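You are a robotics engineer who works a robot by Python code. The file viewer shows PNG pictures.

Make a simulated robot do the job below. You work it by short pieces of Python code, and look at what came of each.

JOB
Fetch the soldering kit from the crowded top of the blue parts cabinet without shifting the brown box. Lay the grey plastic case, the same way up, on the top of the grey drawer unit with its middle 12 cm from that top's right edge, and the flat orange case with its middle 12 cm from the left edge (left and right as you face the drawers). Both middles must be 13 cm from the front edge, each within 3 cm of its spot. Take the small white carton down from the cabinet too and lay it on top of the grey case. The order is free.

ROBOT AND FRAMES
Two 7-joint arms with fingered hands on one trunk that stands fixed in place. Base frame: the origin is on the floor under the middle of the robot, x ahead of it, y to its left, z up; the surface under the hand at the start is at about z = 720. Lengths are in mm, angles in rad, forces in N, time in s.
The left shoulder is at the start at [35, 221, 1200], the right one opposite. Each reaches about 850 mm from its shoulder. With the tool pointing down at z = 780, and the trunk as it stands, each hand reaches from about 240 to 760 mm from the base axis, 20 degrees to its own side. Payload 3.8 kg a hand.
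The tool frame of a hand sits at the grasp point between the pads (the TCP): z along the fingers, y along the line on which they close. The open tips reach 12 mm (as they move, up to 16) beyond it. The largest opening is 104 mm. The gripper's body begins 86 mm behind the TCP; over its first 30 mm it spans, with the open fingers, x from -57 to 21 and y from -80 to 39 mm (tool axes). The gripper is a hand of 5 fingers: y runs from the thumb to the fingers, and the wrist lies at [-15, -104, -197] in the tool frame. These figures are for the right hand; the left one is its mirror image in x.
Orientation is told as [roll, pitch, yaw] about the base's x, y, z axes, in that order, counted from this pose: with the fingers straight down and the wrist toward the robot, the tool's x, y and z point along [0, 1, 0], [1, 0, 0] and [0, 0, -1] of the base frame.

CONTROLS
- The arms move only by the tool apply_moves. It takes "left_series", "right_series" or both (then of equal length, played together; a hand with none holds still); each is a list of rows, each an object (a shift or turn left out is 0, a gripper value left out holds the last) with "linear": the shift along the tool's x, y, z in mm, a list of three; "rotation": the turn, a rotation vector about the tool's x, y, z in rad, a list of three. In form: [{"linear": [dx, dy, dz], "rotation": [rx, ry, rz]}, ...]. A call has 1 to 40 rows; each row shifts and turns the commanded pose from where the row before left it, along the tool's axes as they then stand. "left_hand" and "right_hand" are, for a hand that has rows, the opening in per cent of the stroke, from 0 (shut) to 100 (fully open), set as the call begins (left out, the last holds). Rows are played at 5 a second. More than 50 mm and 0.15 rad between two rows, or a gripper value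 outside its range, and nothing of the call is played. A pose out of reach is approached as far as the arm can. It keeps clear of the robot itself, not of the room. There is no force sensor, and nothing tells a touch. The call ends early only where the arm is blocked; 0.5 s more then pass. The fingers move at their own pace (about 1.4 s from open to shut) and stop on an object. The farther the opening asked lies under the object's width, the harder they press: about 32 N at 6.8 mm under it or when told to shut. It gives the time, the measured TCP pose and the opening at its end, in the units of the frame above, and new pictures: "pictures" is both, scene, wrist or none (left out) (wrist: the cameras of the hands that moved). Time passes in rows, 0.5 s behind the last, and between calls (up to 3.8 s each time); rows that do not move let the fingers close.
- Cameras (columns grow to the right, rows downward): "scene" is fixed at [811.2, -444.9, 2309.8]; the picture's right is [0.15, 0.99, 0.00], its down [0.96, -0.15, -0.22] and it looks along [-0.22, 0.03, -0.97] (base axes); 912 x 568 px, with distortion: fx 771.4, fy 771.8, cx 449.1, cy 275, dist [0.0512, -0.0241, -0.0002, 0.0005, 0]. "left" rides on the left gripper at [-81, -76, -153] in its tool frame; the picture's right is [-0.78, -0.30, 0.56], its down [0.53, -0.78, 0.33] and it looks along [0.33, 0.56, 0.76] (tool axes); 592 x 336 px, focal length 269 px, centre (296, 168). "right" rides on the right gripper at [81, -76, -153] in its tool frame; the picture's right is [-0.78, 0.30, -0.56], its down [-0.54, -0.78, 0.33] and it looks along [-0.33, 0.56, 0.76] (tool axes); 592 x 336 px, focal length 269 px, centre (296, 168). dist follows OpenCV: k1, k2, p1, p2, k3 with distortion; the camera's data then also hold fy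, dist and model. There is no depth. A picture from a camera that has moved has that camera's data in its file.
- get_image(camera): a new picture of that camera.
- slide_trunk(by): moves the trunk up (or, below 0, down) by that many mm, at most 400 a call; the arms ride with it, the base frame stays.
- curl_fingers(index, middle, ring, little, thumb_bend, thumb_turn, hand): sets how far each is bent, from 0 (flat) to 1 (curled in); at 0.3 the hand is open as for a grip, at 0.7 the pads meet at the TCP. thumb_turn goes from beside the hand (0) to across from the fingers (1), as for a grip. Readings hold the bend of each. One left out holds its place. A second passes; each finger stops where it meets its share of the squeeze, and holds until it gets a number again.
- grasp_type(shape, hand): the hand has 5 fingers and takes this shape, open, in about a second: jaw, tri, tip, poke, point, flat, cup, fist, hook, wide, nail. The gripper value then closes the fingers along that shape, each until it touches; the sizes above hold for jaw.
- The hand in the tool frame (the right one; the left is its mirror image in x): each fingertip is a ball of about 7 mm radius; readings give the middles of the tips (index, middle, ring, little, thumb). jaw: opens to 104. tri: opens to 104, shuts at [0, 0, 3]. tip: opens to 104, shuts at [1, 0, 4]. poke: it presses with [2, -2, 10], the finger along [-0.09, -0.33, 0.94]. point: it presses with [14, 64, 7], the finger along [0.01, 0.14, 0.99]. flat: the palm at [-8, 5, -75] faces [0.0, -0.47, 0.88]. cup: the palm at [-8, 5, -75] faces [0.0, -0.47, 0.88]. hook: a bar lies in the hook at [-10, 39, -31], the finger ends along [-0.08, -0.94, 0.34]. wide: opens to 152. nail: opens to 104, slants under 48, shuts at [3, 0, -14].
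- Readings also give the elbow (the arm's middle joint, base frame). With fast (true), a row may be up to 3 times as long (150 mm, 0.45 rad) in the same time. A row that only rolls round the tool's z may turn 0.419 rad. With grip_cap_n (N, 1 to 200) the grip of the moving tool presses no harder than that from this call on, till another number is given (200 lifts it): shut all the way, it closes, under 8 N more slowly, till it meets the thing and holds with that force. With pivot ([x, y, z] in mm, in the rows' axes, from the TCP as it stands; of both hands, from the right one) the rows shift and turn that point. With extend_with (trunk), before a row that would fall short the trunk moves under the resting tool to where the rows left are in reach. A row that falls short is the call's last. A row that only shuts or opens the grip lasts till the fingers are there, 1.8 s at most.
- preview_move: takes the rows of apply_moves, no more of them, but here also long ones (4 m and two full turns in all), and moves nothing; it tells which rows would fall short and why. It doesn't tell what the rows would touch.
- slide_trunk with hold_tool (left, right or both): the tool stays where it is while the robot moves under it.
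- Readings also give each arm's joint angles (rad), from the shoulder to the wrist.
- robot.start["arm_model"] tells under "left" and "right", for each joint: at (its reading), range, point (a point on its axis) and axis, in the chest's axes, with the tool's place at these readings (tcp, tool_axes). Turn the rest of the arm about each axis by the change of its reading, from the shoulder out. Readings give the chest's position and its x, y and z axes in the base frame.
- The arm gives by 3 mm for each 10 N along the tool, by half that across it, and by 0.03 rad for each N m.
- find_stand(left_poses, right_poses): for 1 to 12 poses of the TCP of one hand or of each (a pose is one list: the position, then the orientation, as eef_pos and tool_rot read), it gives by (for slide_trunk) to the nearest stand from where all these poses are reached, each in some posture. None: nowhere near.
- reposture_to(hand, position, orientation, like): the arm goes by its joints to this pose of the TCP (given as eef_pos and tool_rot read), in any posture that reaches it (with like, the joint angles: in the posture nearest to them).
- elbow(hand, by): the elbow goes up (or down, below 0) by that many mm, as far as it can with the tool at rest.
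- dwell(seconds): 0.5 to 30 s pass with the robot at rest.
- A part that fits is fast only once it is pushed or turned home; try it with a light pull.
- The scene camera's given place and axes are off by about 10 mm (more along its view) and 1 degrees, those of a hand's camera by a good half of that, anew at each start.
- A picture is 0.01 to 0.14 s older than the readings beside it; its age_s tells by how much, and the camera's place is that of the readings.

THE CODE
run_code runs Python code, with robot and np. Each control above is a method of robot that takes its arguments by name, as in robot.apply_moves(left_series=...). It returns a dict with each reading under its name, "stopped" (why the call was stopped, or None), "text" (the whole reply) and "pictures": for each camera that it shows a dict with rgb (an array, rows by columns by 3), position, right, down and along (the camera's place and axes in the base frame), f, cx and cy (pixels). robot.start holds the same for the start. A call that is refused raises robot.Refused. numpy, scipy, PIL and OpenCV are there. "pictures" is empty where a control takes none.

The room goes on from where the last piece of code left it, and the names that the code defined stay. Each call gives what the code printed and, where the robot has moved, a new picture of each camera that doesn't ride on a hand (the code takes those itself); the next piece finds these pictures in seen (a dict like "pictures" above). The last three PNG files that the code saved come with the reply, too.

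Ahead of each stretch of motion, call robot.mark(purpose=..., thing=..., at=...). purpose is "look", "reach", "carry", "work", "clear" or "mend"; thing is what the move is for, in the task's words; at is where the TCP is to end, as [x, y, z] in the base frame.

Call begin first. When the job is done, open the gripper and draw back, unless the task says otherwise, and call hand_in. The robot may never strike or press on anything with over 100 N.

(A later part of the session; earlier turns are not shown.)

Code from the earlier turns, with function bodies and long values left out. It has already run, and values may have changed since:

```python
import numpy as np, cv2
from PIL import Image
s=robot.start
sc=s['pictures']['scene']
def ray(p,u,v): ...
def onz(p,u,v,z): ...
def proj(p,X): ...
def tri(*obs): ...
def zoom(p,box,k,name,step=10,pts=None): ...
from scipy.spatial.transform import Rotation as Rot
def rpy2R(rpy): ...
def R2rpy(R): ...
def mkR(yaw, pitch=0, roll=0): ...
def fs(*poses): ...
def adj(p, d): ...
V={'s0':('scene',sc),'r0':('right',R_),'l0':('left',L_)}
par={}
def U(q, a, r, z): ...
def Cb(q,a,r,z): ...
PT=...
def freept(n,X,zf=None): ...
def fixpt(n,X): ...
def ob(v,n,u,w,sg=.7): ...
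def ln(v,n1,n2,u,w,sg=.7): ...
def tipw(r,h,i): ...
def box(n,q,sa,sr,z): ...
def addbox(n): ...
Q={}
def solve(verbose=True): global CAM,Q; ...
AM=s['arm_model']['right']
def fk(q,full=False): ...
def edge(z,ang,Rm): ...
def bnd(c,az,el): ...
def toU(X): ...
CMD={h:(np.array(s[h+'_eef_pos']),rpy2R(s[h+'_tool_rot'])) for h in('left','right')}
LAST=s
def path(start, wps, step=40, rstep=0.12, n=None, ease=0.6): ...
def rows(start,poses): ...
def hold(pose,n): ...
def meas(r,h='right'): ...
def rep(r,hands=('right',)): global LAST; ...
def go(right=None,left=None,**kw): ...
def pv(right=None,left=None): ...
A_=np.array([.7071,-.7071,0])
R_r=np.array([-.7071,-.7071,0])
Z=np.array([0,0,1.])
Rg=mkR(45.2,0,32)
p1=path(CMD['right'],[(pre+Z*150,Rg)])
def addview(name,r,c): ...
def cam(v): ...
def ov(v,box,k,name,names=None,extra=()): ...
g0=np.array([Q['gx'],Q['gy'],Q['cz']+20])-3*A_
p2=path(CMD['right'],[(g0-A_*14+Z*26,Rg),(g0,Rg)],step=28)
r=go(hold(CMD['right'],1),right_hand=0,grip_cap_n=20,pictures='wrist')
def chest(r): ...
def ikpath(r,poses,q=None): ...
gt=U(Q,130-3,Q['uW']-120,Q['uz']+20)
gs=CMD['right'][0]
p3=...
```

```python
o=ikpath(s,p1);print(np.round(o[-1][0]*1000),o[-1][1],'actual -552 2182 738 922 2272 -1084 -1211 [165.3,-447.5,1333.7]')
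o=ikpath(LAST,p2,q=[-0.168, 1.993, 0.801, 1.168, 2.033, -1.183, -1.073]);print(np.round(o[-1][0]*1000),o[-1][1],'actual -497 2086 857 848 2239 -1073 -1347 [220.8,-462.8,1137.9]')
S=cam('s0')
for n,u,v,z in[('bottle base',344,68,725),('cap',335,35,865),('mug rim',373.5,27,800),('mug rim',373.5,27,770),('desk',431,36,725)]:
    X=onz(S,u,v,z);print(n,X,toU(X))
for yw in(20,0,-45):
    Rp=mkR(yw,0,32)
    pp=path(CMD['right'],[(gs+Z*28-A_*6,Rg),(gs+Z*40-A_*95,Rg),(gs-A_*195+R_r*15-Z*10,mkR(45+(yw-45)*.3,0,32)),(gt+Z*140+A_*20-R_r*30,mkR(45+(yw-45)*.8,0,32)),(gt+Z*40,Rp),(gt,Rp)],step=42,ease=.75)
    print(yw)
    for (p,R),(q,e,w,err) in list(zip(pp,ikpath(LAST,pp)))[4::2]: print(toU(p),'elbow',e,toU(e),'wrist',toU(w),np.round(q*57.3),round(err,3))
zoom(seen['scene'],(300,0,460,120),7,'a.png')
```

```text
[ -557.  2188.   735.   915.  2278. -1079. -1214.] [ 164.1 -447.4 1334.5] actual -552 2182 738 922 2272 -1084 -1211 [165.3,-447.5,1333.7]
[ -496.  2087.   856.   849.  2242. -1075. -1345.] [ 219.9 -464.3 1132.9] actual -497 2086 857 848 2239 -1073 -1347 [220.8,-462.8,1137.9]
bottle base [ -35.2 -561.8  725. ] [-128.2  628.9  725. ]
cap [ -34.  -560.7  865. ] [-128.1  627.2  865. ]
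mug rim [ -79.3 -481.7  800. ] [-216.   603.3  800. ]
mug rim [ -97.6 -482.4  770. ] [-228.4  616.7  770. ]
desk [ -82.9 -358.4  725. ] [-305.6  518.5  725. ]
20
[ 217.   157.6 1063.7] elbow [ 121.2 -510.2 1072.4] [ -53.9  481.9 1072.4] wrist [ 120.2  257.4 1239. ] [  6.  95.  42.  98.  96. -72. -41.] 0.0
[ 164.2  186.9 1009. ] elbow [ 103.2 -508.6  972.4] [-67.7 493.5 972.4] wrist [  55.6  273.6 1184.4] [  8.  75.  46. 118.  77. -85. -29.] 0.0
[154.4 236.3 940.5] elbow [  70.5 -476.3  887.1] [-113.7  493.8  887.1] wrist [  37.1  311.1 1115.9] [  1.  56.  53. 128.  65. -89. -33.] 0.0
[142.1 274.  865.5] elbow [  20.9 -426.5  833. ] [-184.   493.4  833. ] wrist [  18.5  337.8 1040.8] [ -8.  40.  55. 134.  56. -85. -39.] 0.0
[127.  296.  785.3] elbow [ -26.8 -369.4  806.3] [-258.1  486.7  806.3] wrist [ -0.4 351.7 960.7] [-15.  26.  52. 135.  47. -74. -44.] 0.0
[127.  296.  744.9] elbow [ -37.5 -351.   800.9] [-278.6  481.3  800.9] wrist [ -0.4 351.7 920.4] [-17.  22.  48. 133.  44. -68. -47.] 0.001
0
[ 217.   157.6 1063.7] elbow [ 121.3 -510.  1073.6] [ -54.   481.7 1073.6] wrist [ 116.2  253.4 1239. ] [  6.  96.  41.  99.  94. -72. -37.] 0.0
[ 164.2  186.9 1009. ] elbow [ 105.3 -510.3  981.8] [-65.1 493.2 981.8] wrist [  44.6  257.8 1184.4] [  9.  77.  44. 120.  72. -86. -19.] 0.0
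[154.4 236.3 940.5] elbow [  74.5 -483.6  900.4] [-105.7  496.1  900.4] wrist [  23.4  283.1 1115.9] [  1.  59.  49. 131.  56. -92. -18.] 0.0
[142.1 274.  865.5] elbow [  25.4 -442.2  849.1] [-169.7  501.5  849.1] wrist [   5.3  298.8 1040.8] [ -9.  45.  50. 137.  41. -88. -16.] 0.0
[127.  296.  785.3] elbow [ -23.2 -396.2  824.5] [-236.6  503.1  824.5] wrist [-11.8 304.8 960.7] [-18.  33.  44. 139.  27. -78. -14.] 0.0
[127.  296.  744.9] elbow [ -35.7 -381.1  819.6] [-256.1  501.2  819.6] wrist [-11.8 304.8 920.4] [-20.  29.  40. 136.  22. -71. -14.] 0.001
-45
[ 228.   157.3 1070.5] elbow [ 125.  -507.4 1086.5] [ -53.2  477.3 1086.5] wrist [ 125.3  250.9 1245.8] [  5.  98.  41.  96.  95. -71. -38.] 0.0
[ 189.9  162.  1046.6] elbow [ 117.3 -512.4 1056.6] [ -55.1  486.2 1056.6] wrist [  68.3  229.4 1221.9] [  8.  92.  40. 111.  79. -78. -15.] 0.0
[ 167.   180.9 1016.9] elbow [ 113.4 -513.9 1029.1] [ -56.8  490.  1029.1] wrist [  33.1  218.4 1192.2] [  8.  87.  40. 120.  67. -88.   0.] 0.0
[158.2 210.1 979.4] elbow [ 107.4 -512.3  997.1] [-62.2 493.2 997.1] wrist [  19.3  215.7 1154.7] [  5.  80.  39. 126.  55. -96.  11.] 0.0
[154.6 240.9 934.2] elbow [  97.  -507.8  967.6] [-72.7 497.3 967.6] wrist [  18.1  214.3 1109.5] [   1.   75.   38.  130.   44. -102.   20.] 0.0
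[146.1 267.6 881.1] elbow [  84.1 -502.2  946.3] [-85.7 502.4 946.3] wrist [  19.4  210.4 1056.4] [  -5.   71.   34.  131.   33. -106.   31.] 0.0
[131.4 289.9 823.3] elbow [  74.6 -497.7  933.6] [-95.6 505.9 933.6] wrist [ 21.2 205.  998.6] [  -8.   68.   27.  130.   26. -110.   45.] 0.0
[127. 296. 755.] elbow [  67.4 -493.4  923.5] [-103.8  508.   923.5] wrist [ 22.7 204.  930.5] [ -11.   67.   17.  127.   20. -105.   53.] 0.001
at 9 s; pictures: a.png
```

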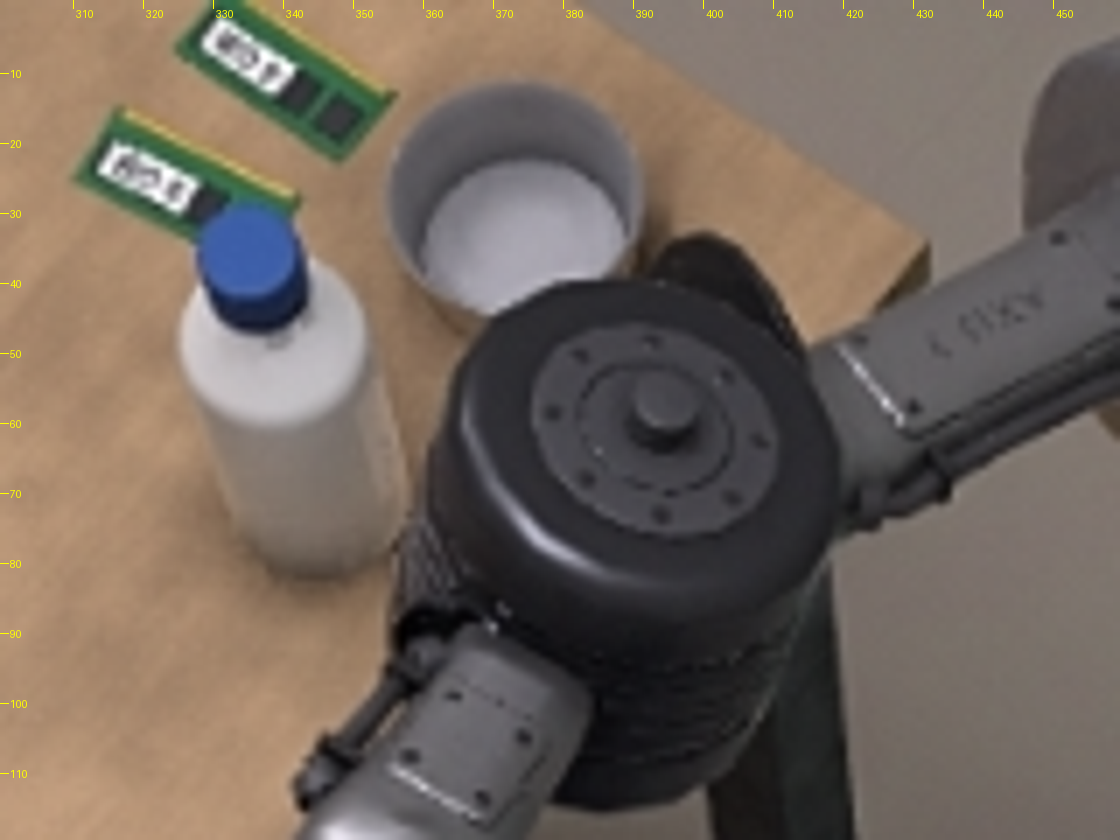

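```python
def segd(p,a,b):
    a,b=np.array(a,float),np.array(b,float);t=np.clip((p-a)@(b-a)/((b-a)@(b-a)),0,1);return np.linalg.norm(p-a-t*(b-a))
def Lpts():
    p,R=CMD['left'];return [(p+R@np.array(x,float),r_) for x,r_ in(([0,60,0],14),([28,60,0],14),([43,57,-19],14),([0,-60,0],14),([15,45,-50],35),([15,0,-90],45),([-81,-76,-153],25),([15,-104,-197],50))]
def clear(pp,r=None,q=None,show=False):
    o=ikpath(r or LAST,pp,q);m={}
    for (p,R),(q,e,w,err) in zip(pp,o):
        camp=p+R@np.array([90,-88,-170.])
        u=toU(e)
        d={'bottle':segd(e,[-35,-561,725],[-35,-561,850])-28-72,'bowl':np.hypot(max(np.linalg.norm(e[:2]-[-90,-482])-40,0),max(e[2]-785,0))-72,
           'desk':np.linalg.norm([max(512-u[1],0),max(-306-u[0],0),max(e[2]-728,0)])-72,
           'left':min(min(np.linalg.norm(camp-c)-25-r_,np.linalg.norm(w-c)-50-r_,np.linalg.norm(p+R@[-15,0,-80]-c)-55-r_) for c,r_ in Lpts()),
           'lim':min(min(q[i]-AM['range'][i][0],AM['range'][i][1]-q[i]) for i in range(7))*57.3,'err':-err*300}
        for k in d:m[k]=min(m.get(k,1e9),d[k])
        if show:print(toU(p),'elbow',e,'q',np.round(q*57.3),{k:round(v) for k,v in d.items()})
    print({k:round(v) for k,v in m.items()},'end elbow',o[-1][1],np.round(o[-1][0]*57.3),len(pp));return o[-1][0]
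UU=lambda a,r,z:U(Q,a,r,z)
Rp=mkR(-44.8,0,32)
def carryg(f1,f2,r1=190,r2=275):
    return path(CMD['right'],[(gs+Z*28-A_*6,Rg),(gs+Z*40-A_*95,Rg),(UU(185,r1,1040),mkR(45-90*f1,0,32)),(UU(150,r2,900),mkR(45-90*f2,0,32)),(UU(130,299,785),Rp)],step=44,rstep=.13,ease=.75)
for f1,f2,r1,r2 in((.3,.8,170,266),(.25,.8,200,290),(.15,.7,200,290),(.35,.9,220,299)):
    qq=clear(carryg(f1,f2,r1,r2))
pg=carryg(.25,.8,200,290);q1=clear(pg)
Ro=mkR(45,3,39);o0=np.array([756,-514,1038.])
st=(UU(130,299,745),Rp)
pa=path(st,[(UU(130,290,810),Rp),(UU(170,220,960),mkR(0,0,35)),(UU(270,90,1085),Ro),(o0+Z*25-A_*15,Ro),(o0,Ro)],step=44,rstep=.13);q2=clear(pa,q=q1)
for yw in(45,0,-45):
    Rq=mkR(yw,3,39)
    pb=path((o0,Ro),[(o0+Z*25-A_*8,Ro),(UU(280,90,1070),Ro),(UU(190,150,1020),mkR(45+(yw-45)*.1,3,39)),(UU(150,140,870),mkR(45+(yw-45)*.7,3,39)),(UU(130,120,742),Rq)],step=44,rstep=.13);print(yw,end=' ');q3=clear(pb,q=q2)
    Rw=mkR(-46.7,20,0);w0=np.array([714,-637,1036.])
    pc=path((UU(130,120,742),Rq),[(UU(130,130,810),Rq),(UU(170,200,980),mkR((yw-45)/2,12,20)),(UU(300,170,1085),Rw),(w0+Z*25-A_*15,Rw),(w0,Rw)],step=44,rstep=.13);q4=clear(pc,q=q3)
    pd=path((w0,Rw),[(w0+Z*25-A_*8,Rw),(UU(300,170,1075),Rw),(UU(210,230,1000),Rw),(UU(130,296,768),Rw)],step=44,rstep=.13);q5=clear(pd,q=q4)
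```

```text
{'bottle': 43, 'bowl': 109, 'desk': 123, 'left': 91, 'lim': 7, 'err': 0} end elbow [  67.3 -493.   922.5] [ -10.   66.   23.  128.   22. -108.   49.] 17
{'bottle': 39, 'bowl': 99, 'desk': 109, 'left': 129, 'lim': 6, 'err': 0} end elbow [  67.  -487.2  909.1] [  -7.   63.   21.  128.   19. -109.   46.] 17
{'bottle': 32, 'bowl': 84, 'desk': 94, 'left': 143, 'lim': 5, 'err': 0} end elbow [  67.2 -479.6  893.5] [  -5.   60.   20.  128.   16. -110.   43.] 18
{'bottle': 42, 'bowl': 107, 'desk': 120, 'left': 109, 'lim': 3, 'err': 0} end elbow [  67.2 -491.9  919.7] [  -9.   66.   22.  128.   21. -108.   48.] 19
{'bottle': 39, 'bowl': 99, 'desk': 109, 'left': 129, 'lim': 6, 'err': 0} end elbow [  67.  -487.2  909.1] [  -7.   63.   21.  128.   19. -109.   46.] 17
{'bottle': 38, 'bowl': 97, 'desk': 107, 'left': 117, 'lim': 1, 'err': 0} end elbow [ 295.  -406.9 1130.6] [-43. 136.  52.  34. 139. -51. -82.] 20
45 {'bottle': 55, 'bowl': 34, 'desk': 21, 'left': 115, 'lim': 10, 'err': 0} end elbow [  32.2 -408.3  812.4] [ -5.  38.  22. 126.  45. -56. -52.] 14
{'bottle': 55, 'bowl': 36, 'desk': 24, 'left': 62, 'lim': 11, 'err': 0} end elbow [ 283.9 -411.4 1143.5] [-37. 136.  35.  38.  91. -47.  43.] 21
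{'bottle': 173, 'bowl': 262, 'desk': 287, 'left': 76, 'lim': 2, 'err': 0} end elbow [  11.4 -491.  1115. ] [ 62. 119. -82. 140.   8. -59. 115.] 15
0 {'bottle': 69, 'bowl': 116, 'desk': 76, 'left': 114, 'lim': 10, 'err': 0} end elbow [ 121.5 -457.8  859.9] [ 17.  56. -15. 127.   3. -84.  21.] 15
{'bottle': 88, 'bowl': 121, 'desk': 82, 'left': 48, 'lim': 8, 'err': 0} end elbow [ 320.1 -404.1 1041.3] [102.  41. -26.  39.  10. -68.  24.] 16
{'bottle': 73, 'bowl': 38, 'desk': 5, 'left': 76, 'lim': 2, 'err': 0} end elbow [ -36.4 -327.5  788.5] [-16.  18.  40. 140.   5. -70.  34.] 15
-45 {'bottle': 99, 'bowl': 175, 'desk': 164, 'left': 59, 'lim': 7, 'err': 0} end elbow [ 313.8 -394.6 1110.6] [-48. 140.  34. 103.  67. -90.  93.] 19
{'bottle': 194, 'bowl': 281, 'desk': 292, 'left': 17, 'lim': 8, 'err': 0} end elbow [ 283.2 -416.1 1136.3] [-39. 134.  43.  38.  85. -49.  43.] 16
{'bottle': 44, 'bowl': 13, 'desk': 13, 'left': 76, 'lim': 2, 'err': 0} end elbow [ -50.2 -354.7  810.6] [-21.  23.  40. 140.   6. -69.  42.] 15
at 9 s; pictures: none, as the robot has not moved
```

```python
V['r3s']=('scene',seen['scene']);del V['r3s']
gc_tool=Rg.T@(np.array([Q['gx'],Q['gy'],Q['cz']])-meas(LAST)[0])   # middle of the case's underside in the tool frame
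tgt=UU(130,Q['uW']-120,Q['uz']);gput=tgt-Rp@gc_tool;print(gc_tool,gput,toU(gput))
pg=path(CMD['right'],[(gs+Z*28-A_*6,Rg),(gs+Z*40-A_*95,Rg),(UU(185,170,1040),mkR(45-90*.3,0,32)),(UU(150,266,900),mkR(45-90*.8,0,32)),(gput+Z*28,Rp)],step=44,rstep=.13,ease=.75)
clear(pg);rr=pv(pg)
if 'every row is in reach' in rr:
    robot.mark(purpose='carry',thing='grey plastic case',at=[float(x) for x in gput])
    r=go(pg,pictures='wrist');addview('r5',r,'right');addview('l5',robot.get_image(camera='left'),'left')
    ov('r5',(0,0,592,336),2,'a.png',['uFL','uFR','cFLb','cFRb']);ov('l5',(330,0,592,260),4,'b.png',['uFL','uFR','cFLb','cFRb'],[tgt])
```

```text
[ 8.8  0.7 18.2] [ 383.7 -506.3  745. ] [129.3 293.8 745. ]
{'bottle': 47, 'bowl': 114, 'desk': 126, 'left': 91, 'lim': 7, 'err': 0} end elbow [  71.3 -494.7  926.1] [  -9.   68.   19.  127.   22. -107.   52.] 18
every row is in reach
right fingertips at the last pose, as now bent (base frame): [[421.0, -536.0, 765.0], [410.0, -547.0, 774.0], [384.0, -496.0, 833.0], [379.0, -500.0, 844.0], [348.0, -474.0, 770.0]]
t 12.8 stopped None
right [ 384.1 -506.5  771.7] err [ 0.4 -0.2 -1.3] [-0.  -0.2 -0.3] w 0.3 elbow [75.3, -498.9, 936.0] U [-94.4 506.3 936. ] q [-0.185, 1.211, 0.332, 2.215, 0.403, -1.847, 0.941]
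at 13 s; pictures: scene, a.png, b.png
```

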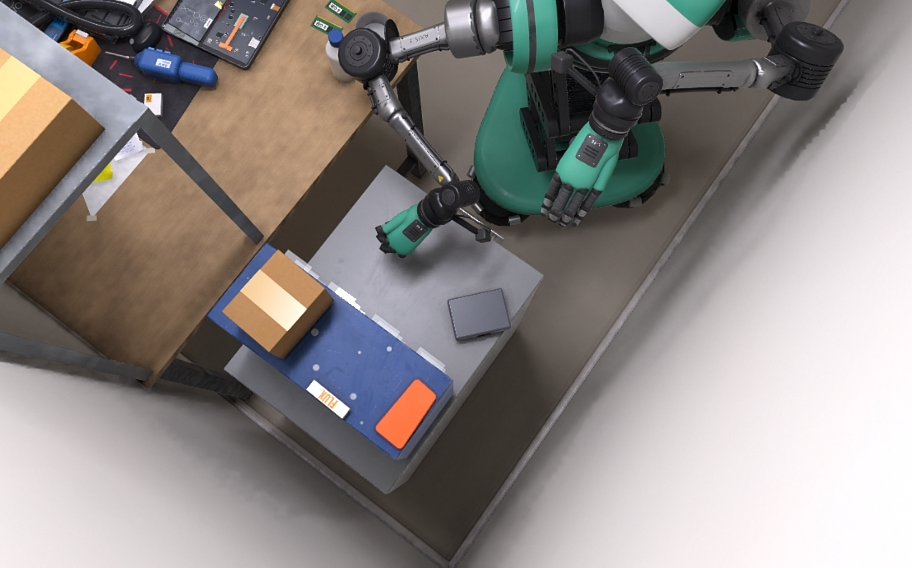

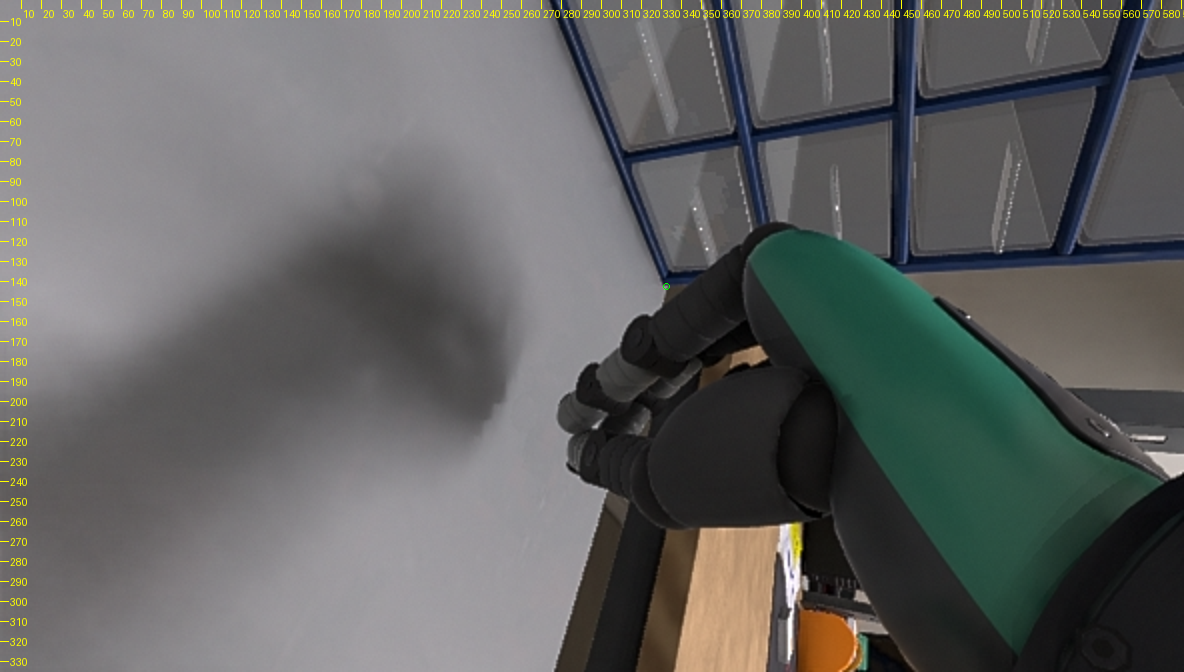

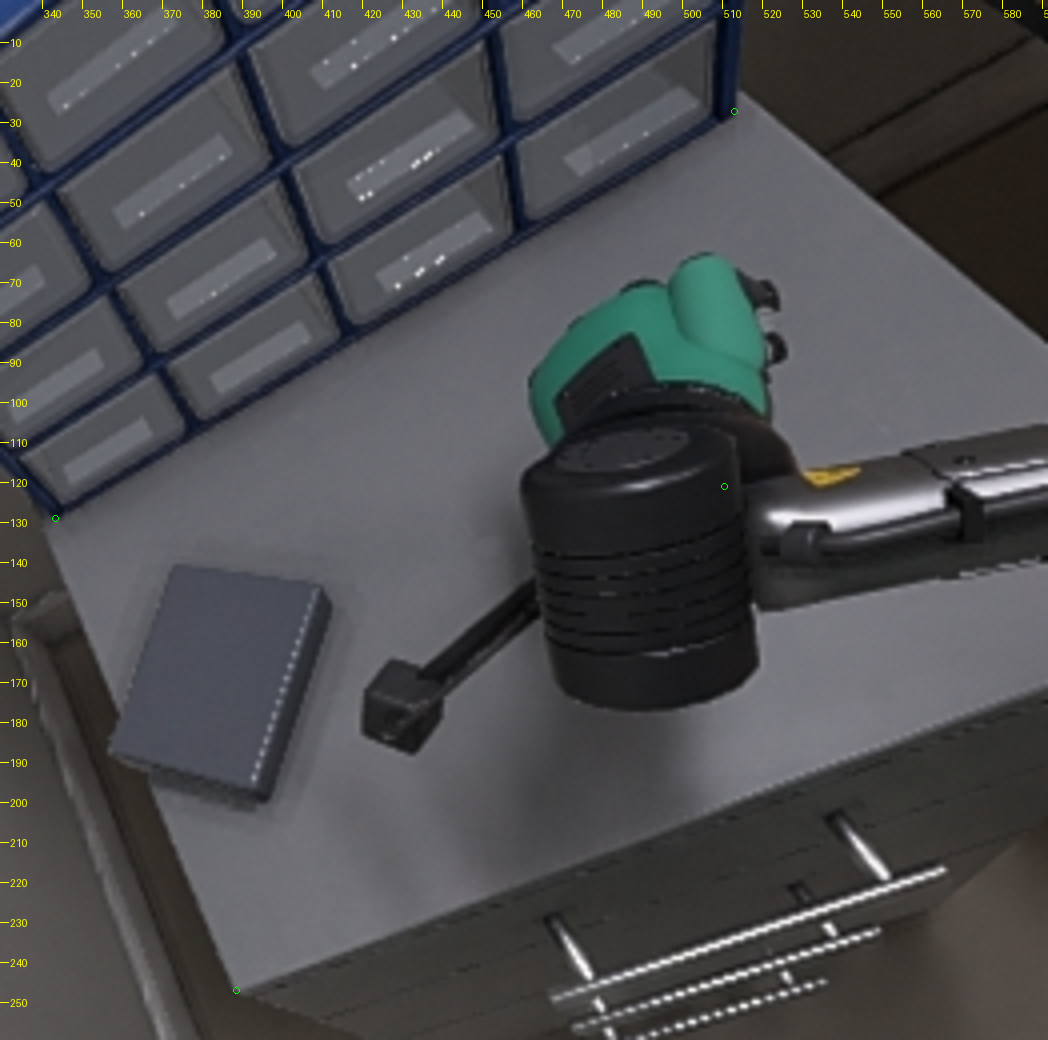

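```python
V['s5']=('scene',seen['scene'])
zoom(V['s5'][1],(435,270,535,360),12,'a.png')
zoom(V['l5'][1],(345,125,435,215),12,'b.png')
print(LAST['right_fingertips'],LAST['right_bend'])
a=V['s5'][1]['rgb'].astype(int);b=sc['rgb'].astype(int)
Image.fromarray(np.clip(np.abs(a-b)*2,0,255).astype('uint8')).save('c.png')
```

```text
[[9.3, 3.4, 5.1], [-9.2, 6.0, 4.0], [-25.5, -6.6, -54.4], [-35.4, -7.5, -61.7], [-0.5, -5.9, 3.2]] [0.69, 0.7, 0.95, 0.96, 0.7, 1.0]
at 13 s; pictures: a.png, b.png, c.png
```

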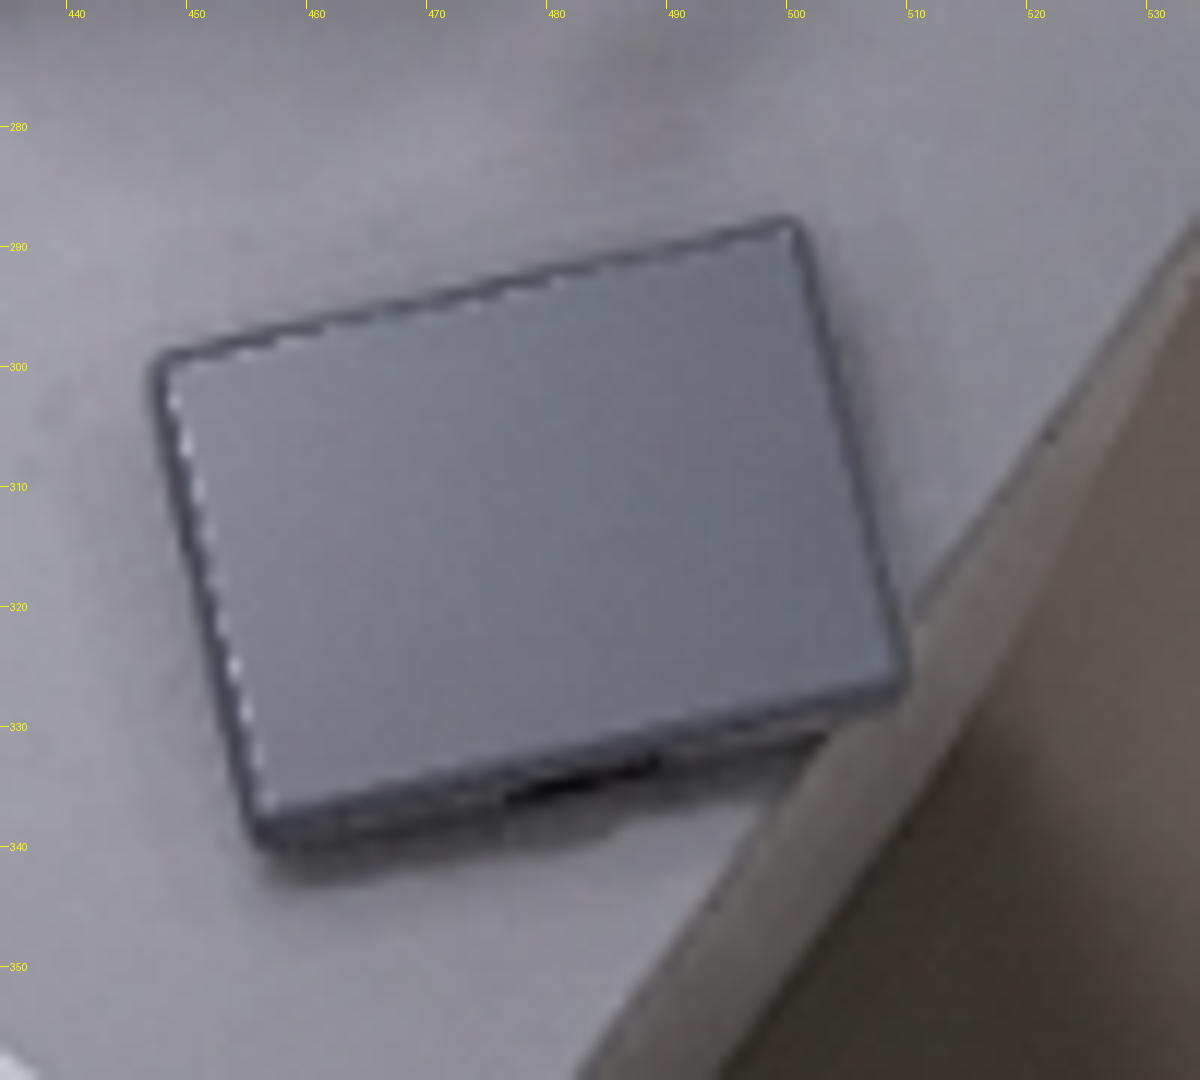

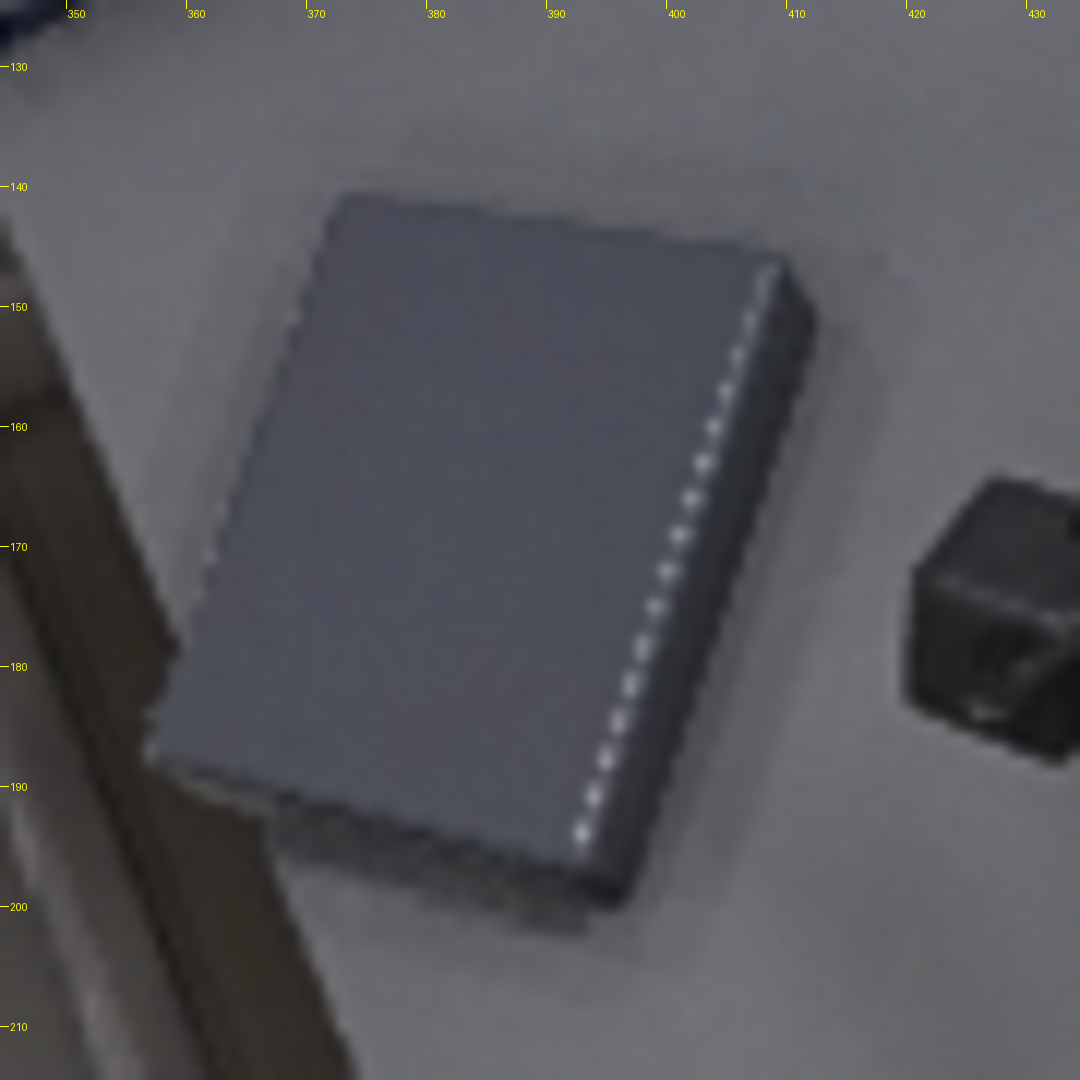

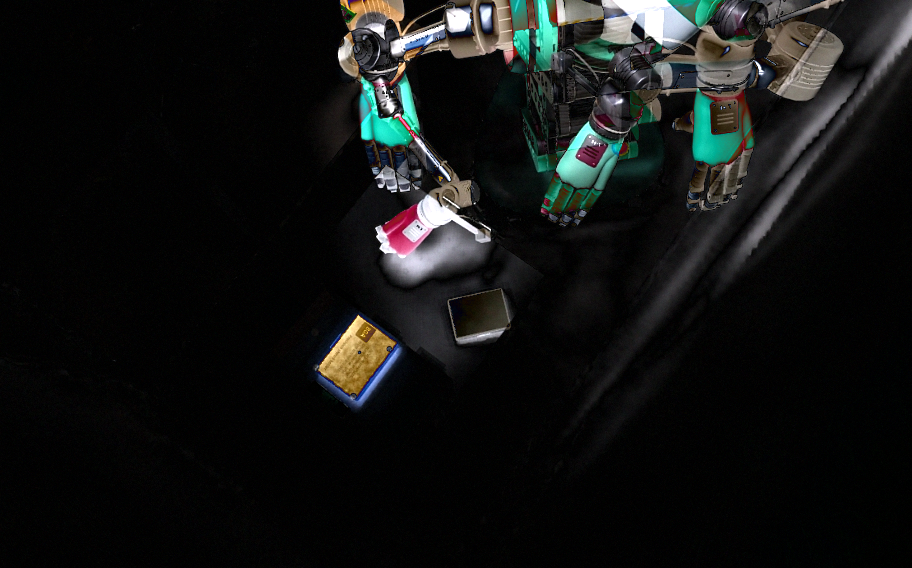

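```python
par.update(hx=(570,1e3),hy=(-350,1e3),hth=(90,1e3))
def gbox(n,q,sa,sr,z):
    qq=dict(q);qq[n+'L']=q['gL'];qq[n+'W']=q['gW'];return box(n,qq,sa,sr,z)
def addg(n):
    for nm,sa,sr in(('FL',-1,-1),('FR',-1,1),('BL',1,-1),('BR',1,1)):
        PT[n+nm]=lambda q,sa=sa,sr=sr:gbox(n,q,sa,sr,q['uz']+q['gH'])
        PT[n+nm+'b']=lambda q,sa=sa,sr=sr:gbox(n,q,sa,sr,q['uz'])
addg('h')
for n,a,b in(('hFL',(447,298.8),(410,145.5)),('hBL',(501.3,287.3),(394,197)),('hBR',(510.3,326.5),(356.3,187.5)),('hFR',(455.5,338.5),(372.7,140.3))):ob('s5',n,*a);ob('l5',n,*b)
ob('l5','hFLb',413,150.5,1);ob('l5','hBLb',396.7,200.5,1)
ob('r5','cFRb',333,142,1);ln('r5','uFR','uBR',279,335,1);ln('r5','uFR','uBR',302,255,1);ln('r5','cFLb','cFRb',274,1,1.5)
solve()
hc=np.array([Q['hx'],Q['hy'],Q['uz']+Q['gH']/2]);print(hc,toU(hc),Q['hth'])
```

```text
scene0 2.2±3.2; scene1 21.0±3.4; scene2 0.9±2.9; scene3 0.1±0.1; scene4 -0.4±0.1; scene5 -0.1±0.1; right0 -0.3±1.0; right1 -0.5±0.9; right2 1.2±1.2; right3 -0.2±0.1; right4 -0.1±0.1; right5 -0.0±0.1; left0 0.8±1.7; left1 -1.4±2.1; left2 -3.3±1.6; left3 0.0±0.2; left4 -0.1±0.2; left5 0.0±0.1; ux 500.3±1.0; uy -206.8±0.9; uz 723.2±1.1; uth -44.8±0.2; uW 416.5±1.1; uD 545.0±1.6; ca 309.2±0.9; cl 9.5±0.9; cW 396.9±1.2; cD 157.0±0.9; cz 1020.7±1.0; cth 0.1±0.2; d1x 600.6±1.2; d1y -648.3±0.9; d2x 760.2±1.3; d2y -589.0±0.9; gx 655.3±1.1; gy -580.5±0.8; gth -44.7±0.3; gW 82.5±0.5; gL 113.5±0.7; gH 28.9±0.5; wx 715.0±1.2; wy -637.0±0.9; wth -46.6±0.4; wW 76.5±0.5; wL 20.0±0.5; wH 14.1±0.7; bx 557.3±1.4; by -690.9±1.2; bth -48.3±0.3; bW 98.5±1.4; bL 128.1±0.9; bH 99.3±3.8; oH 7.1±0.7; oFLx 736.6±1.2; oFLy -459.9±0.9; oFRx 701.6±1.2; oFRy -489.9±0.8; oBRx 772.6±1.4; oBRy -570.0±1.1; oBLx 814.4±1.5; oBLy -531.8±1.1; d3x 659.4±1.3; d3y -653.2±1.0; k0x 618.9±1.1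; k0y -544.4±0.8; k1x 636.8±1.1; k1y -563.0±0.9; k2x 620.0±1.1; k2y -579.3±0.9; k3x 601.9±1.1; k3y -560.9±0.9; hx 563.9±1.0; hy -355.1±0.9; hth 93.9±0.4
res ('s0', 'cFL', 452, 380, 0.7) [ 0.1 -1.3]
res ('r0', 'gFLb', 294.5, 139, 1) [-0.9  1.9]
res ('r0', 'cFL', 'cFR', 322, 229, 0.7) 1.266059065787409
[ 563.9 -355.1  737.7] [149.6  60.3 737.7] 93.88411583631385
at 13 s; pictures: none, as the robot has not moved
```

```python
UZ=Q['uz'];GH,GL=Q['gH'],Q['gL']
def hd(yaw): return np.array([np.cos(np.radians(yaw)),np.sin(np.radians(yaw)),0])
psi=Q['hth']-90;th1=17
R1=mkR(psi,0,th1);h0=np.array([Q['hx'],Q['hy'],UZ+13.8])+hd(psi+90)*6
c_tool=R1.T@(hc-h0)
def tcp_for(c,R,ct): return np.array(c)-R@ct
def rollpath(xy0,xy1,yaw0,yaw1,ro0,ro1,ct,flat_first,n,gap0,gap1,gapm=10):
    # the case's middle follows its lowest edge a little over the top
    out=[]
    for i in range(1,n+1):
        u=i/n;u=.5*u+.5*(3*u*u-2*u**3)
        phi=np.radians(90*u if flat_first else 90*(1-u))
        gap=gap0+(gap1-gap0)*u+gapm*np.sin(np.pi*u)
        c=np.r_[np.array(xy0[:2])+(np.array(xy1[:2])-xy0[:2])*u,UZ+gap+GL/2*np.sin(phi)+GH/2*np.cos(phi)]
        R=mkR(yaw0+(yaw1-yaw0)*u,0,ro0+(ro1-ro0)*u);out.append((tcp_for(c,R,ct),R))
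    return out
m1=path(CMD['right'],[(np.array([450,-450,800.]),mkR(-25,0,26)),(h0+Z*55-hd(psi)*10,R1),(h0+Z*45,R1)],step=40)
q=clear(m1);q=clear(path(m1[-1],[(h0,R1)]),q=q);qg=q
for yaw1,st in((4,UU(120,160,0)),(-15,UU(130,160,0)),(15,UU(110,170,0))):
    print('--',yaw1)
    m2=rollpath(hc,st,psi,yaw1,th1,th1-90,c_tool,True,16,10,0);q=clear(m2,q=qg)
    sc_=np.r_[st[:2],UZ+GL/2]
    R2=mkR(yaw1,0,65);h2=sc_+hd(yaw1+90)*5-Z*2
    m3=path(m2[-1],[(sc_+Z*35+hd(yaw1-90)*20,mkR(yaw1,0,-45)),(sc_+Z*60,mkR(yaw1,0,0)),(sc_+Z*35+hd(yaw1+90)*20,mkR(yaw1,0,45)),(h2,R2)],rstep=.13);q2=clear(m3,q=q)
    c2=R2.T@(sc_-h2)
    for yaw2 in(45,0,-45):
        m4=rollpath(st,UU(130,Q['uW']-120,0),yaw1,yaw2,65,-25,c2,False,16,5,0);print(yaw2,end=' ');clear(m4,q=q2)
```

```text
{'bottle': 56, 'bowl': 129, 'desk': 128, 'left': 108, 'lim': 11, 'err': 0} end elbow [ 175.4 -469.1  903.1] [ 39.  60. -22. 115.  36. -79.  23.] 10
{'bottle': 127, 'bowl': 170, 'desk': 116, 'left': 126, 'lim': 29, 'err': 0} end elbow [ 167.1 -465.5  891.6] [ 35.  59. -24. 113.  31. -73.  25.] 3
-- 4
{'bottle': 56, 'bowl': 87, 'desk': 57, 'left': 146, 'lim': 30, 'err': 0} end elbow [  94.8 -443.3  842.9] [ 10.  47.  23.  77. 122. -82.  -7.] 16
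{'bottle': 37, 'bowl': 86, 'desk': 60, 'left': 130, 'lim': 6, 'err': 0} end elbow [ 252.5 -457.9 1094.5] [-44. 123.  24. 131.  17. -97.  63.] 20
45 {'bottle': 160, 'bowl': 245, 'desk': 249, 'left': 191, 'lim': 4, 'err': 0} end elbow [ 200.  -475.1 1131.6] [-22. 122. -28.  75.  16.  72.  79.] 16
0 {'bottle': 14, 'bowl': 21, 'desk': 54, 'left': 178, 'lim': 6, 'err': 0} end elbow [   2.6 -435.4  854.1] [-15.  43.  51. 100.  88. -79. -18.] 16
-45 {'bottle': 14, 'bowl': 8, 'desk': 32, 'left': 162, 'lim': 10, 'err': 0} end elbow [ -51.7 -379.5  832.1] [-23.  28.  52. 125.  52. -64.  35.] 16
-- -15
{'bottle': 43, 'bowl': 46, 'desk': 24, 'left': 145, 'lim': 30, 'err': 0} end elbow [  45.8 -404.   809.3] [ -1.  35.  36.  93. 110. -67.   4.] 16
{'bottle': 20, 'bowl': 37, 'desk': 27, 'left': 97, 'lim': 10, 'err': 0} end elbow [ 301.9 -409.8 1109.2] [ -48.  137.   29.  118.   42. -101.   73.] 20
45 {'bottle': 173, 'bowl': 261, 'desk': 277, 'left': 172, 'lim': 5, 'err': 0} end elbow [ 237.1 -452.4 1139. ] [-30. 131. -33.  75.  31.  76.  70.] 16
0 {'bottle': 17, 'bowl': 19, 'desk': 49, 'left': 160, 'lim': 10, 'err': 0} end elbow [   5.4 -432.5  849.4] [-13.  42.  51. 100.  87. -80. -18.] 16
-45 {'bottle': 15, 'bowl': 9, 'desk': 39, 'left': 142, 'lim': 13, 'err': 0} end elbow [ -55.4 -384.2  838.6] [-25.  29.  52. 125.  52. -63.  36.] 16
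-- 15
{'bottle': 63, 'bowl': 111, 'desk': 79, 'left': 146, 'lim': 23, 'err': 0} end elbow [ 122.1 -456.6  862.5] [ 17.  52.  13.  68. 127. -92. -13.] 16
{'bottle': 35, 'bowl': 102, 'desk': 82, 'left': 155, 'lim': 0, 'err': 0} end elbow [ 188.7 -494.9 1071.1] [-38. 109.  15. 139.  -2. -89.  52.] 20
45 {'bottle': 171, 'bowl': 256, 'desk': 252, 'left': 212, 'lim': 1, 'err': 0} end elbow [ 161.6 -495.1 1111. ] [-12. 113. -24.  75.  -1.  71.  89.] 16
0 {'bottle': 13, 'bowl': 29, 'desk': 72, 'left': 197, 'lim': 2, 'err': 0} end elbow [  -6.5 -445.3  871.7] [-20.  45.  51. 100.  92. -74. -18.] 16
-45 {'bottle': 16, 'bowl': 8, 'desk': 14, 'left': 177, 'lim': 4, 'err': 0} end elbow [ -37.2 -362.7  811.1] [-17.  24.  52. 125.  50. -69.  31.] 16
at 13 s; pictures: none, as the robot has not moved
```

```python
LOW={k:LAST[k] for k in('chest position','chest axes')};HIGH={k:s[k] for k in('chest position','chest axes')}
def simslide(q,pose,a,b,dz):
    for u in np.linspace(.1,1,10):
        Ra,Rb=chest(a)[1],chest(b)[1];Rm=Rot.from_rotvec(Rot.from_matrix(Rb@Ra.T).as_rotvec()*u).as_matrix()@Ra
        c={'chest position':chest(a)[0]*(1-u)+chest(b)[0]*u,'chest axes':Rm.T}
        q=ikpath(c,[(pose[0]+Z*dz*u,pose[1])],q)[0][0]
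    return q
q=simslide(np.array(LAST['right_joint angles']),CMD['right'],LOW,HIGH,150)
Lsave=CMD['left'];CMD['left']=(Lsave[0]+Z*150,Lsave[1])
up=(CMD['right'][0]+Z*150,CMD['right'][1])
m1=path(up,[(h0+Z*75-hd(psi)*20,R1),(h0+Z*45,R1)],step=40)
q=clear(m1,HIGH,q);qg=clear(path(m1[-1],[(h0,R1)]),HIGH,q)
for yaw1,st in((4,UU(120,160,0)),(-10,UU(130,160,0))):
    print('--',yaw1)
    m2=rollpath(hc,st,psi,yaw1,th1,th1-90,c_tool,True,16,10,0);q=clear(m2,HIGH,qg)
    sc_=np.r_[st[:2],UZ+GL/2]
    R2=mkR(yaw1,0,65);h2=sc_+hd(yaw1+90)*5-Z*2
    m3=path(m2[-1],[(sc_+Z*35+hd(yaw1-90)*20,mkR(yaw1,0,-45)),(sc_+Z*60,mkR(yaw1,0,0)),(sc_+Z*35+hd(yaw1+90)*20,mkR(yaw1,0,45)),(h2,R2)],rstep=.13);q2=clear(m3,HIGH,q)
    c2=R2.T@(sc_-h2)
    for yaw2 in(45,0,-45):
        m4=rollpath(st,UU(130,Q['uW']-120,0),yaw1,yaw2,65,-25,c2,False,16,5,0);print(yaw2,end=' ');clear(m4,HIGH,q2)
CMD['left']=Lsave
```

```text
{'bottle': 154, 'bowl': 221, 'desk': 226, 'left': 180, 'lim': 13, 'err': 0} end elbow [ 142.7 -409.7 1002.6] [ 27.  43. -31.  89.  20. -58.  20.] 11
{'bottle': 179, 'bowl': 221, 'desk': 220, 'left': 268, 'lim': 57, 'err': 0} end elbow [ 143.5 -396.2  990.9] [ 26.  40. -33.  82.  16. -52.  20.] 3
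-- 4
{'bottle': 147, 'bowl': 206, 'desk': 219, 'left': 285, 'lim': -41, 'err': -17} end elbow [ 275.9 -377.  1138.1] [  74.   34.  -17.  -39.  105. -101.  -64.] 16
{'bottle': 245, 'bowl': 296, 'desk': 281, 'left': 245, 'lim': -94, 'err': -6} end elbow [105.7 -45.8 974.8] [  27.  -32. -127.  -75.  224.   12. -153.] 20
45 {'bottle': 273, 'bowl': 325, 'desk': 307, 'left': 322, 'lim': -93, 'err': 0} end elbow [ 225.1 -395.4 1059.8] [ 56.  42. -70.  -4. 134. -93. -98.] 16
0 {'bottle': 375, 'bowl': 429, 'desk': 397, 'left': 307, 'lim': -92, 'err': 0} end elbow [ 284.4 -364.6 1141.7] [ 77.  33. -37. -51. 115. -74. -97.] 16
-45 {'bottle': 325, 'bowl': 412, 'desk': 398, 'left': 289, 'lim': -89, 'err': 0} end elbow [ 143.2 -492.1 1229.1] [  95.   67.   15.  -77.  125.  -23. -140.] 16
-- -10
{'bottle': 131, 'bowl': 181, 'desk': 198, 'left': 284, 'lim': 38, 'err': 0} end elbow [ 115.9 -401.2  982.8] [ 18.  38.   7.  40. 120. -73. -31.] 16
{'bottle': 116, 'bowl': 174, 'desk': 197, 'left': 230, 'lim': 24, 'err': 0} end elbow [ 148.2 -388.3  986.9] [ 29.  40. -54.  86. -25. -91.  33.] 20
45 {'bottle': 153, 'bowl': 214, 'desk': 219, 'left': 311, 'lim': 24, 'err': 0} end elbow [ 163.3 -446.3 1062.4] [ 41.  54. -44.  26. 118. -86. -85.] 16
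0 {'bottle': 151, 'bowl': 214, 'desk': 219, 'left': 296, 'lim': 7, 'err': 0} end elbow [  48.8 -505.3 1129.4] [ -5.  80. -30.  72. 157. -33. -60.] 16
-45 {'bottle': 141, 'bowl': 210, 'desk': 219, 'left': 280, 'lim': 24, 'err': 0} end elbow [ -42.  -477.  1079.4] [-39.  60.  15.  98.  31. -23.  77.] 16
at 13 s; pictures: none, as the robot has not moved
```

```python
robot.mark(purpose='mend',thing='grey plastic case',at=[float(x) for x in h0])
r=robot.grasp_type(shape='jaw',hand='right')
r=robot.slide_trunk(by=100)
for h in CMD: CMD[h]=(CMD[h][0]+Z*100,CMD[h][1])
rep(r,('right','left'));print(r['chest position'])
m1=path(CMD['right'],[(h0+Z*70-hd(psi)*15-hd(psi+90)*15,mkR(psi-5,0,th1+2)),(h0+Z*42,R1)],step=40)
clear(m1);rr=pv(m1)
if 'every row is in reach' in rr:
    r=go(m1,pictures='wrist');addview('r6',r,'right');print(r['right_fingertips'])
    ov('r6',(60,40,420,336),3,'a.png',[n for n in PT if n[0]=='h'])
```

```text
t 15.7 stopped None
right [ 383.8 -506.4  870.5] err [ 0.1 -0.1 -2.5] [ 0.1  0.1 -0.2] w 103.1 elbow [68.1, -449.4, 960.8] U [-135.4  476.8  960.8] q [0.072, 0.873, 0.106, 2.066, 0.068, -1.899, 0.625]
left [ 443.5 -206.7 1233.1] err [-0.3 -1.5 -3.3] [ 0.1 -0.2  0.3] w 103.7 elbow [294.7, 164.0, 1298.6] U [-407.3 -117.9 1298.6] q [2.243, -0.101, -1.307, 1.143, -1.55, 1.436, -2.491]
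[11.7, 0.5, 1151.9]
{'bottle': 93, 'bowl': 145, 'desk': 162, 'left': 165, 'lim': 8, 'err': 0} end elbow [ 141.  -398.6  931.3] [ 24.  39. -17.  98.  18. -68.  11.] 9
every row is in reach
right fingertips at the last pose, as now bent (base frame): [[617.0, -342.0, 774.0], [623.0, -358.0, 779.0], [624.0, -372.0, 787.0], [623.0, -382.0, 810.0], [505.0, -355.0, 777.0]]
t 18.2 stopped None
right [ 564.  -348.9  777.7] err [ 0.5  0.2 -1.3] [-0.1 -0.  -0. ] w 103.1 elbow [139.0, -397.7, 929.8] U [-121.6  390.1  929.8] q [0.414, 0.674, -0.288, 1.714, 0.307, -1.194, 0.194]
[[6.3, 53.4, 4.2], [-11.0, 58.8, 4.7], [-28.3, 59.0, -0.5], [-43.4, 56.7, -19.1], [-0.3, -58.6, 2.2]]
at 18 s; pictures: scene, a.png
```

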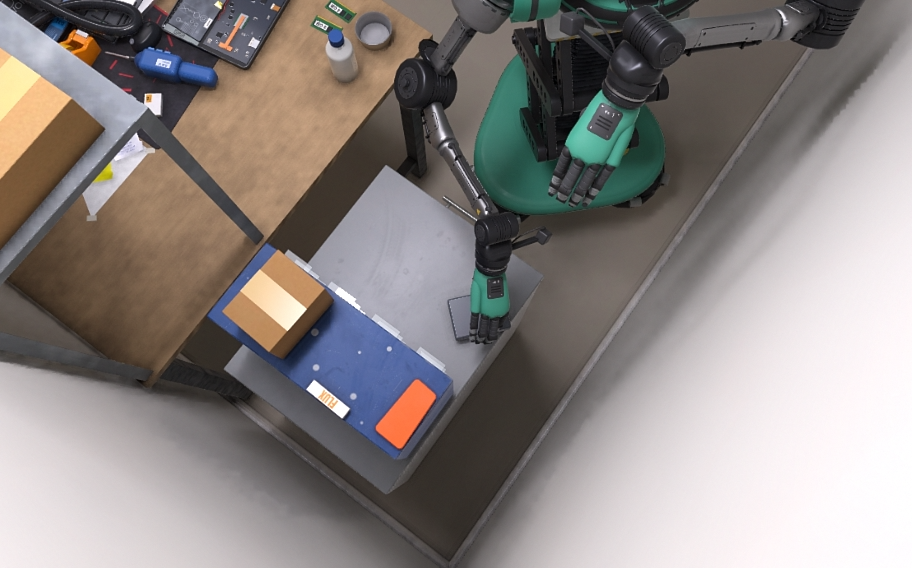

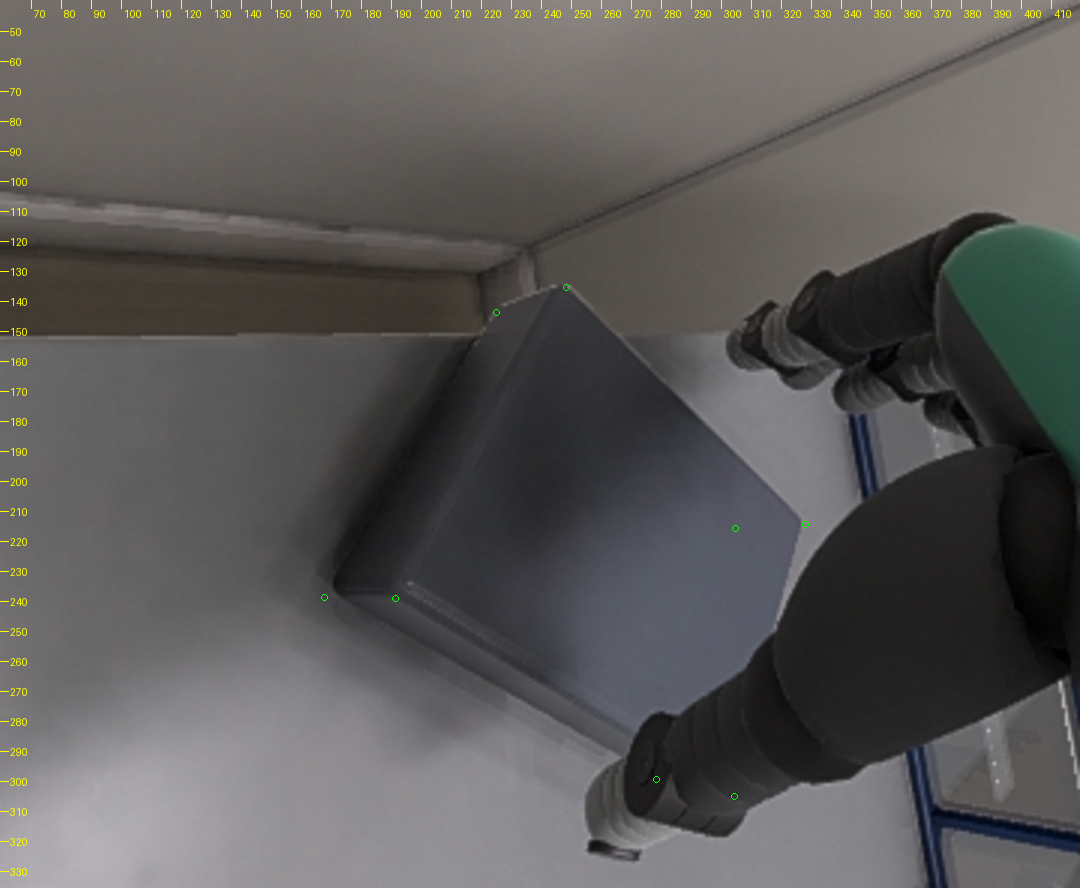

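```python
h0=h0+hd(psi)*2+Z*.7
r=go(path(CMD['right'],[(h0,R1)],step=18))
r=go(hold(CMD['right'],2),right_hand=0,grip_cap_n=200,pictures='wrist');addview('r7',r,'right')
print(r['right_fingertips'],r['right_bend'],[round(tipw(r,'right',i)[2]-UZ,1) for i in range(5)])
ov('r7',(120,40,420,336),4,'a.png',[n for n in PT if n[0]=='h'])
```

```text
t 19.5 stopped None
right [ 565.6 -349.5  737.7] err [ 0.1 -0.5 -0. ] [-0.  -0.1 -0. ] w 103.1 elbow [140.6, -386.2, 922.0] U [-128.6  380.9  922. ] q [0.394, 0.637, -0.316, 1.621, 0.262, -1.094, 0.202]
t 20.6 stopped None
right [ 565.8 -349.6  737.2] err [ 0.3 -0.6 -0.5] [-0.1 -0.1 -0. ] w 91.1 elbow [140.6, -386.2, 922.0] U [-128.6  380.9  922. ] q [0.394, 0.637, -0.316, 1.62, 0.262, -1.093, 0.201]
[[5.9, 54.0, 4.0], [-11.4, 44.7, 4.2], [-26.9, 44.6, 0.1], [-43.1, 51.1, -16.7], [-0.5, -60.3, 1.9]] [0.33, 0.41, 0.42, 0.37, 0.33, 0.97] [np.float64(8.5), np.float64(13.3), np.float64(21.8), np.float64(42.6), np.float64(12.2)]
at 21 s; pictures: scene, a.png
```

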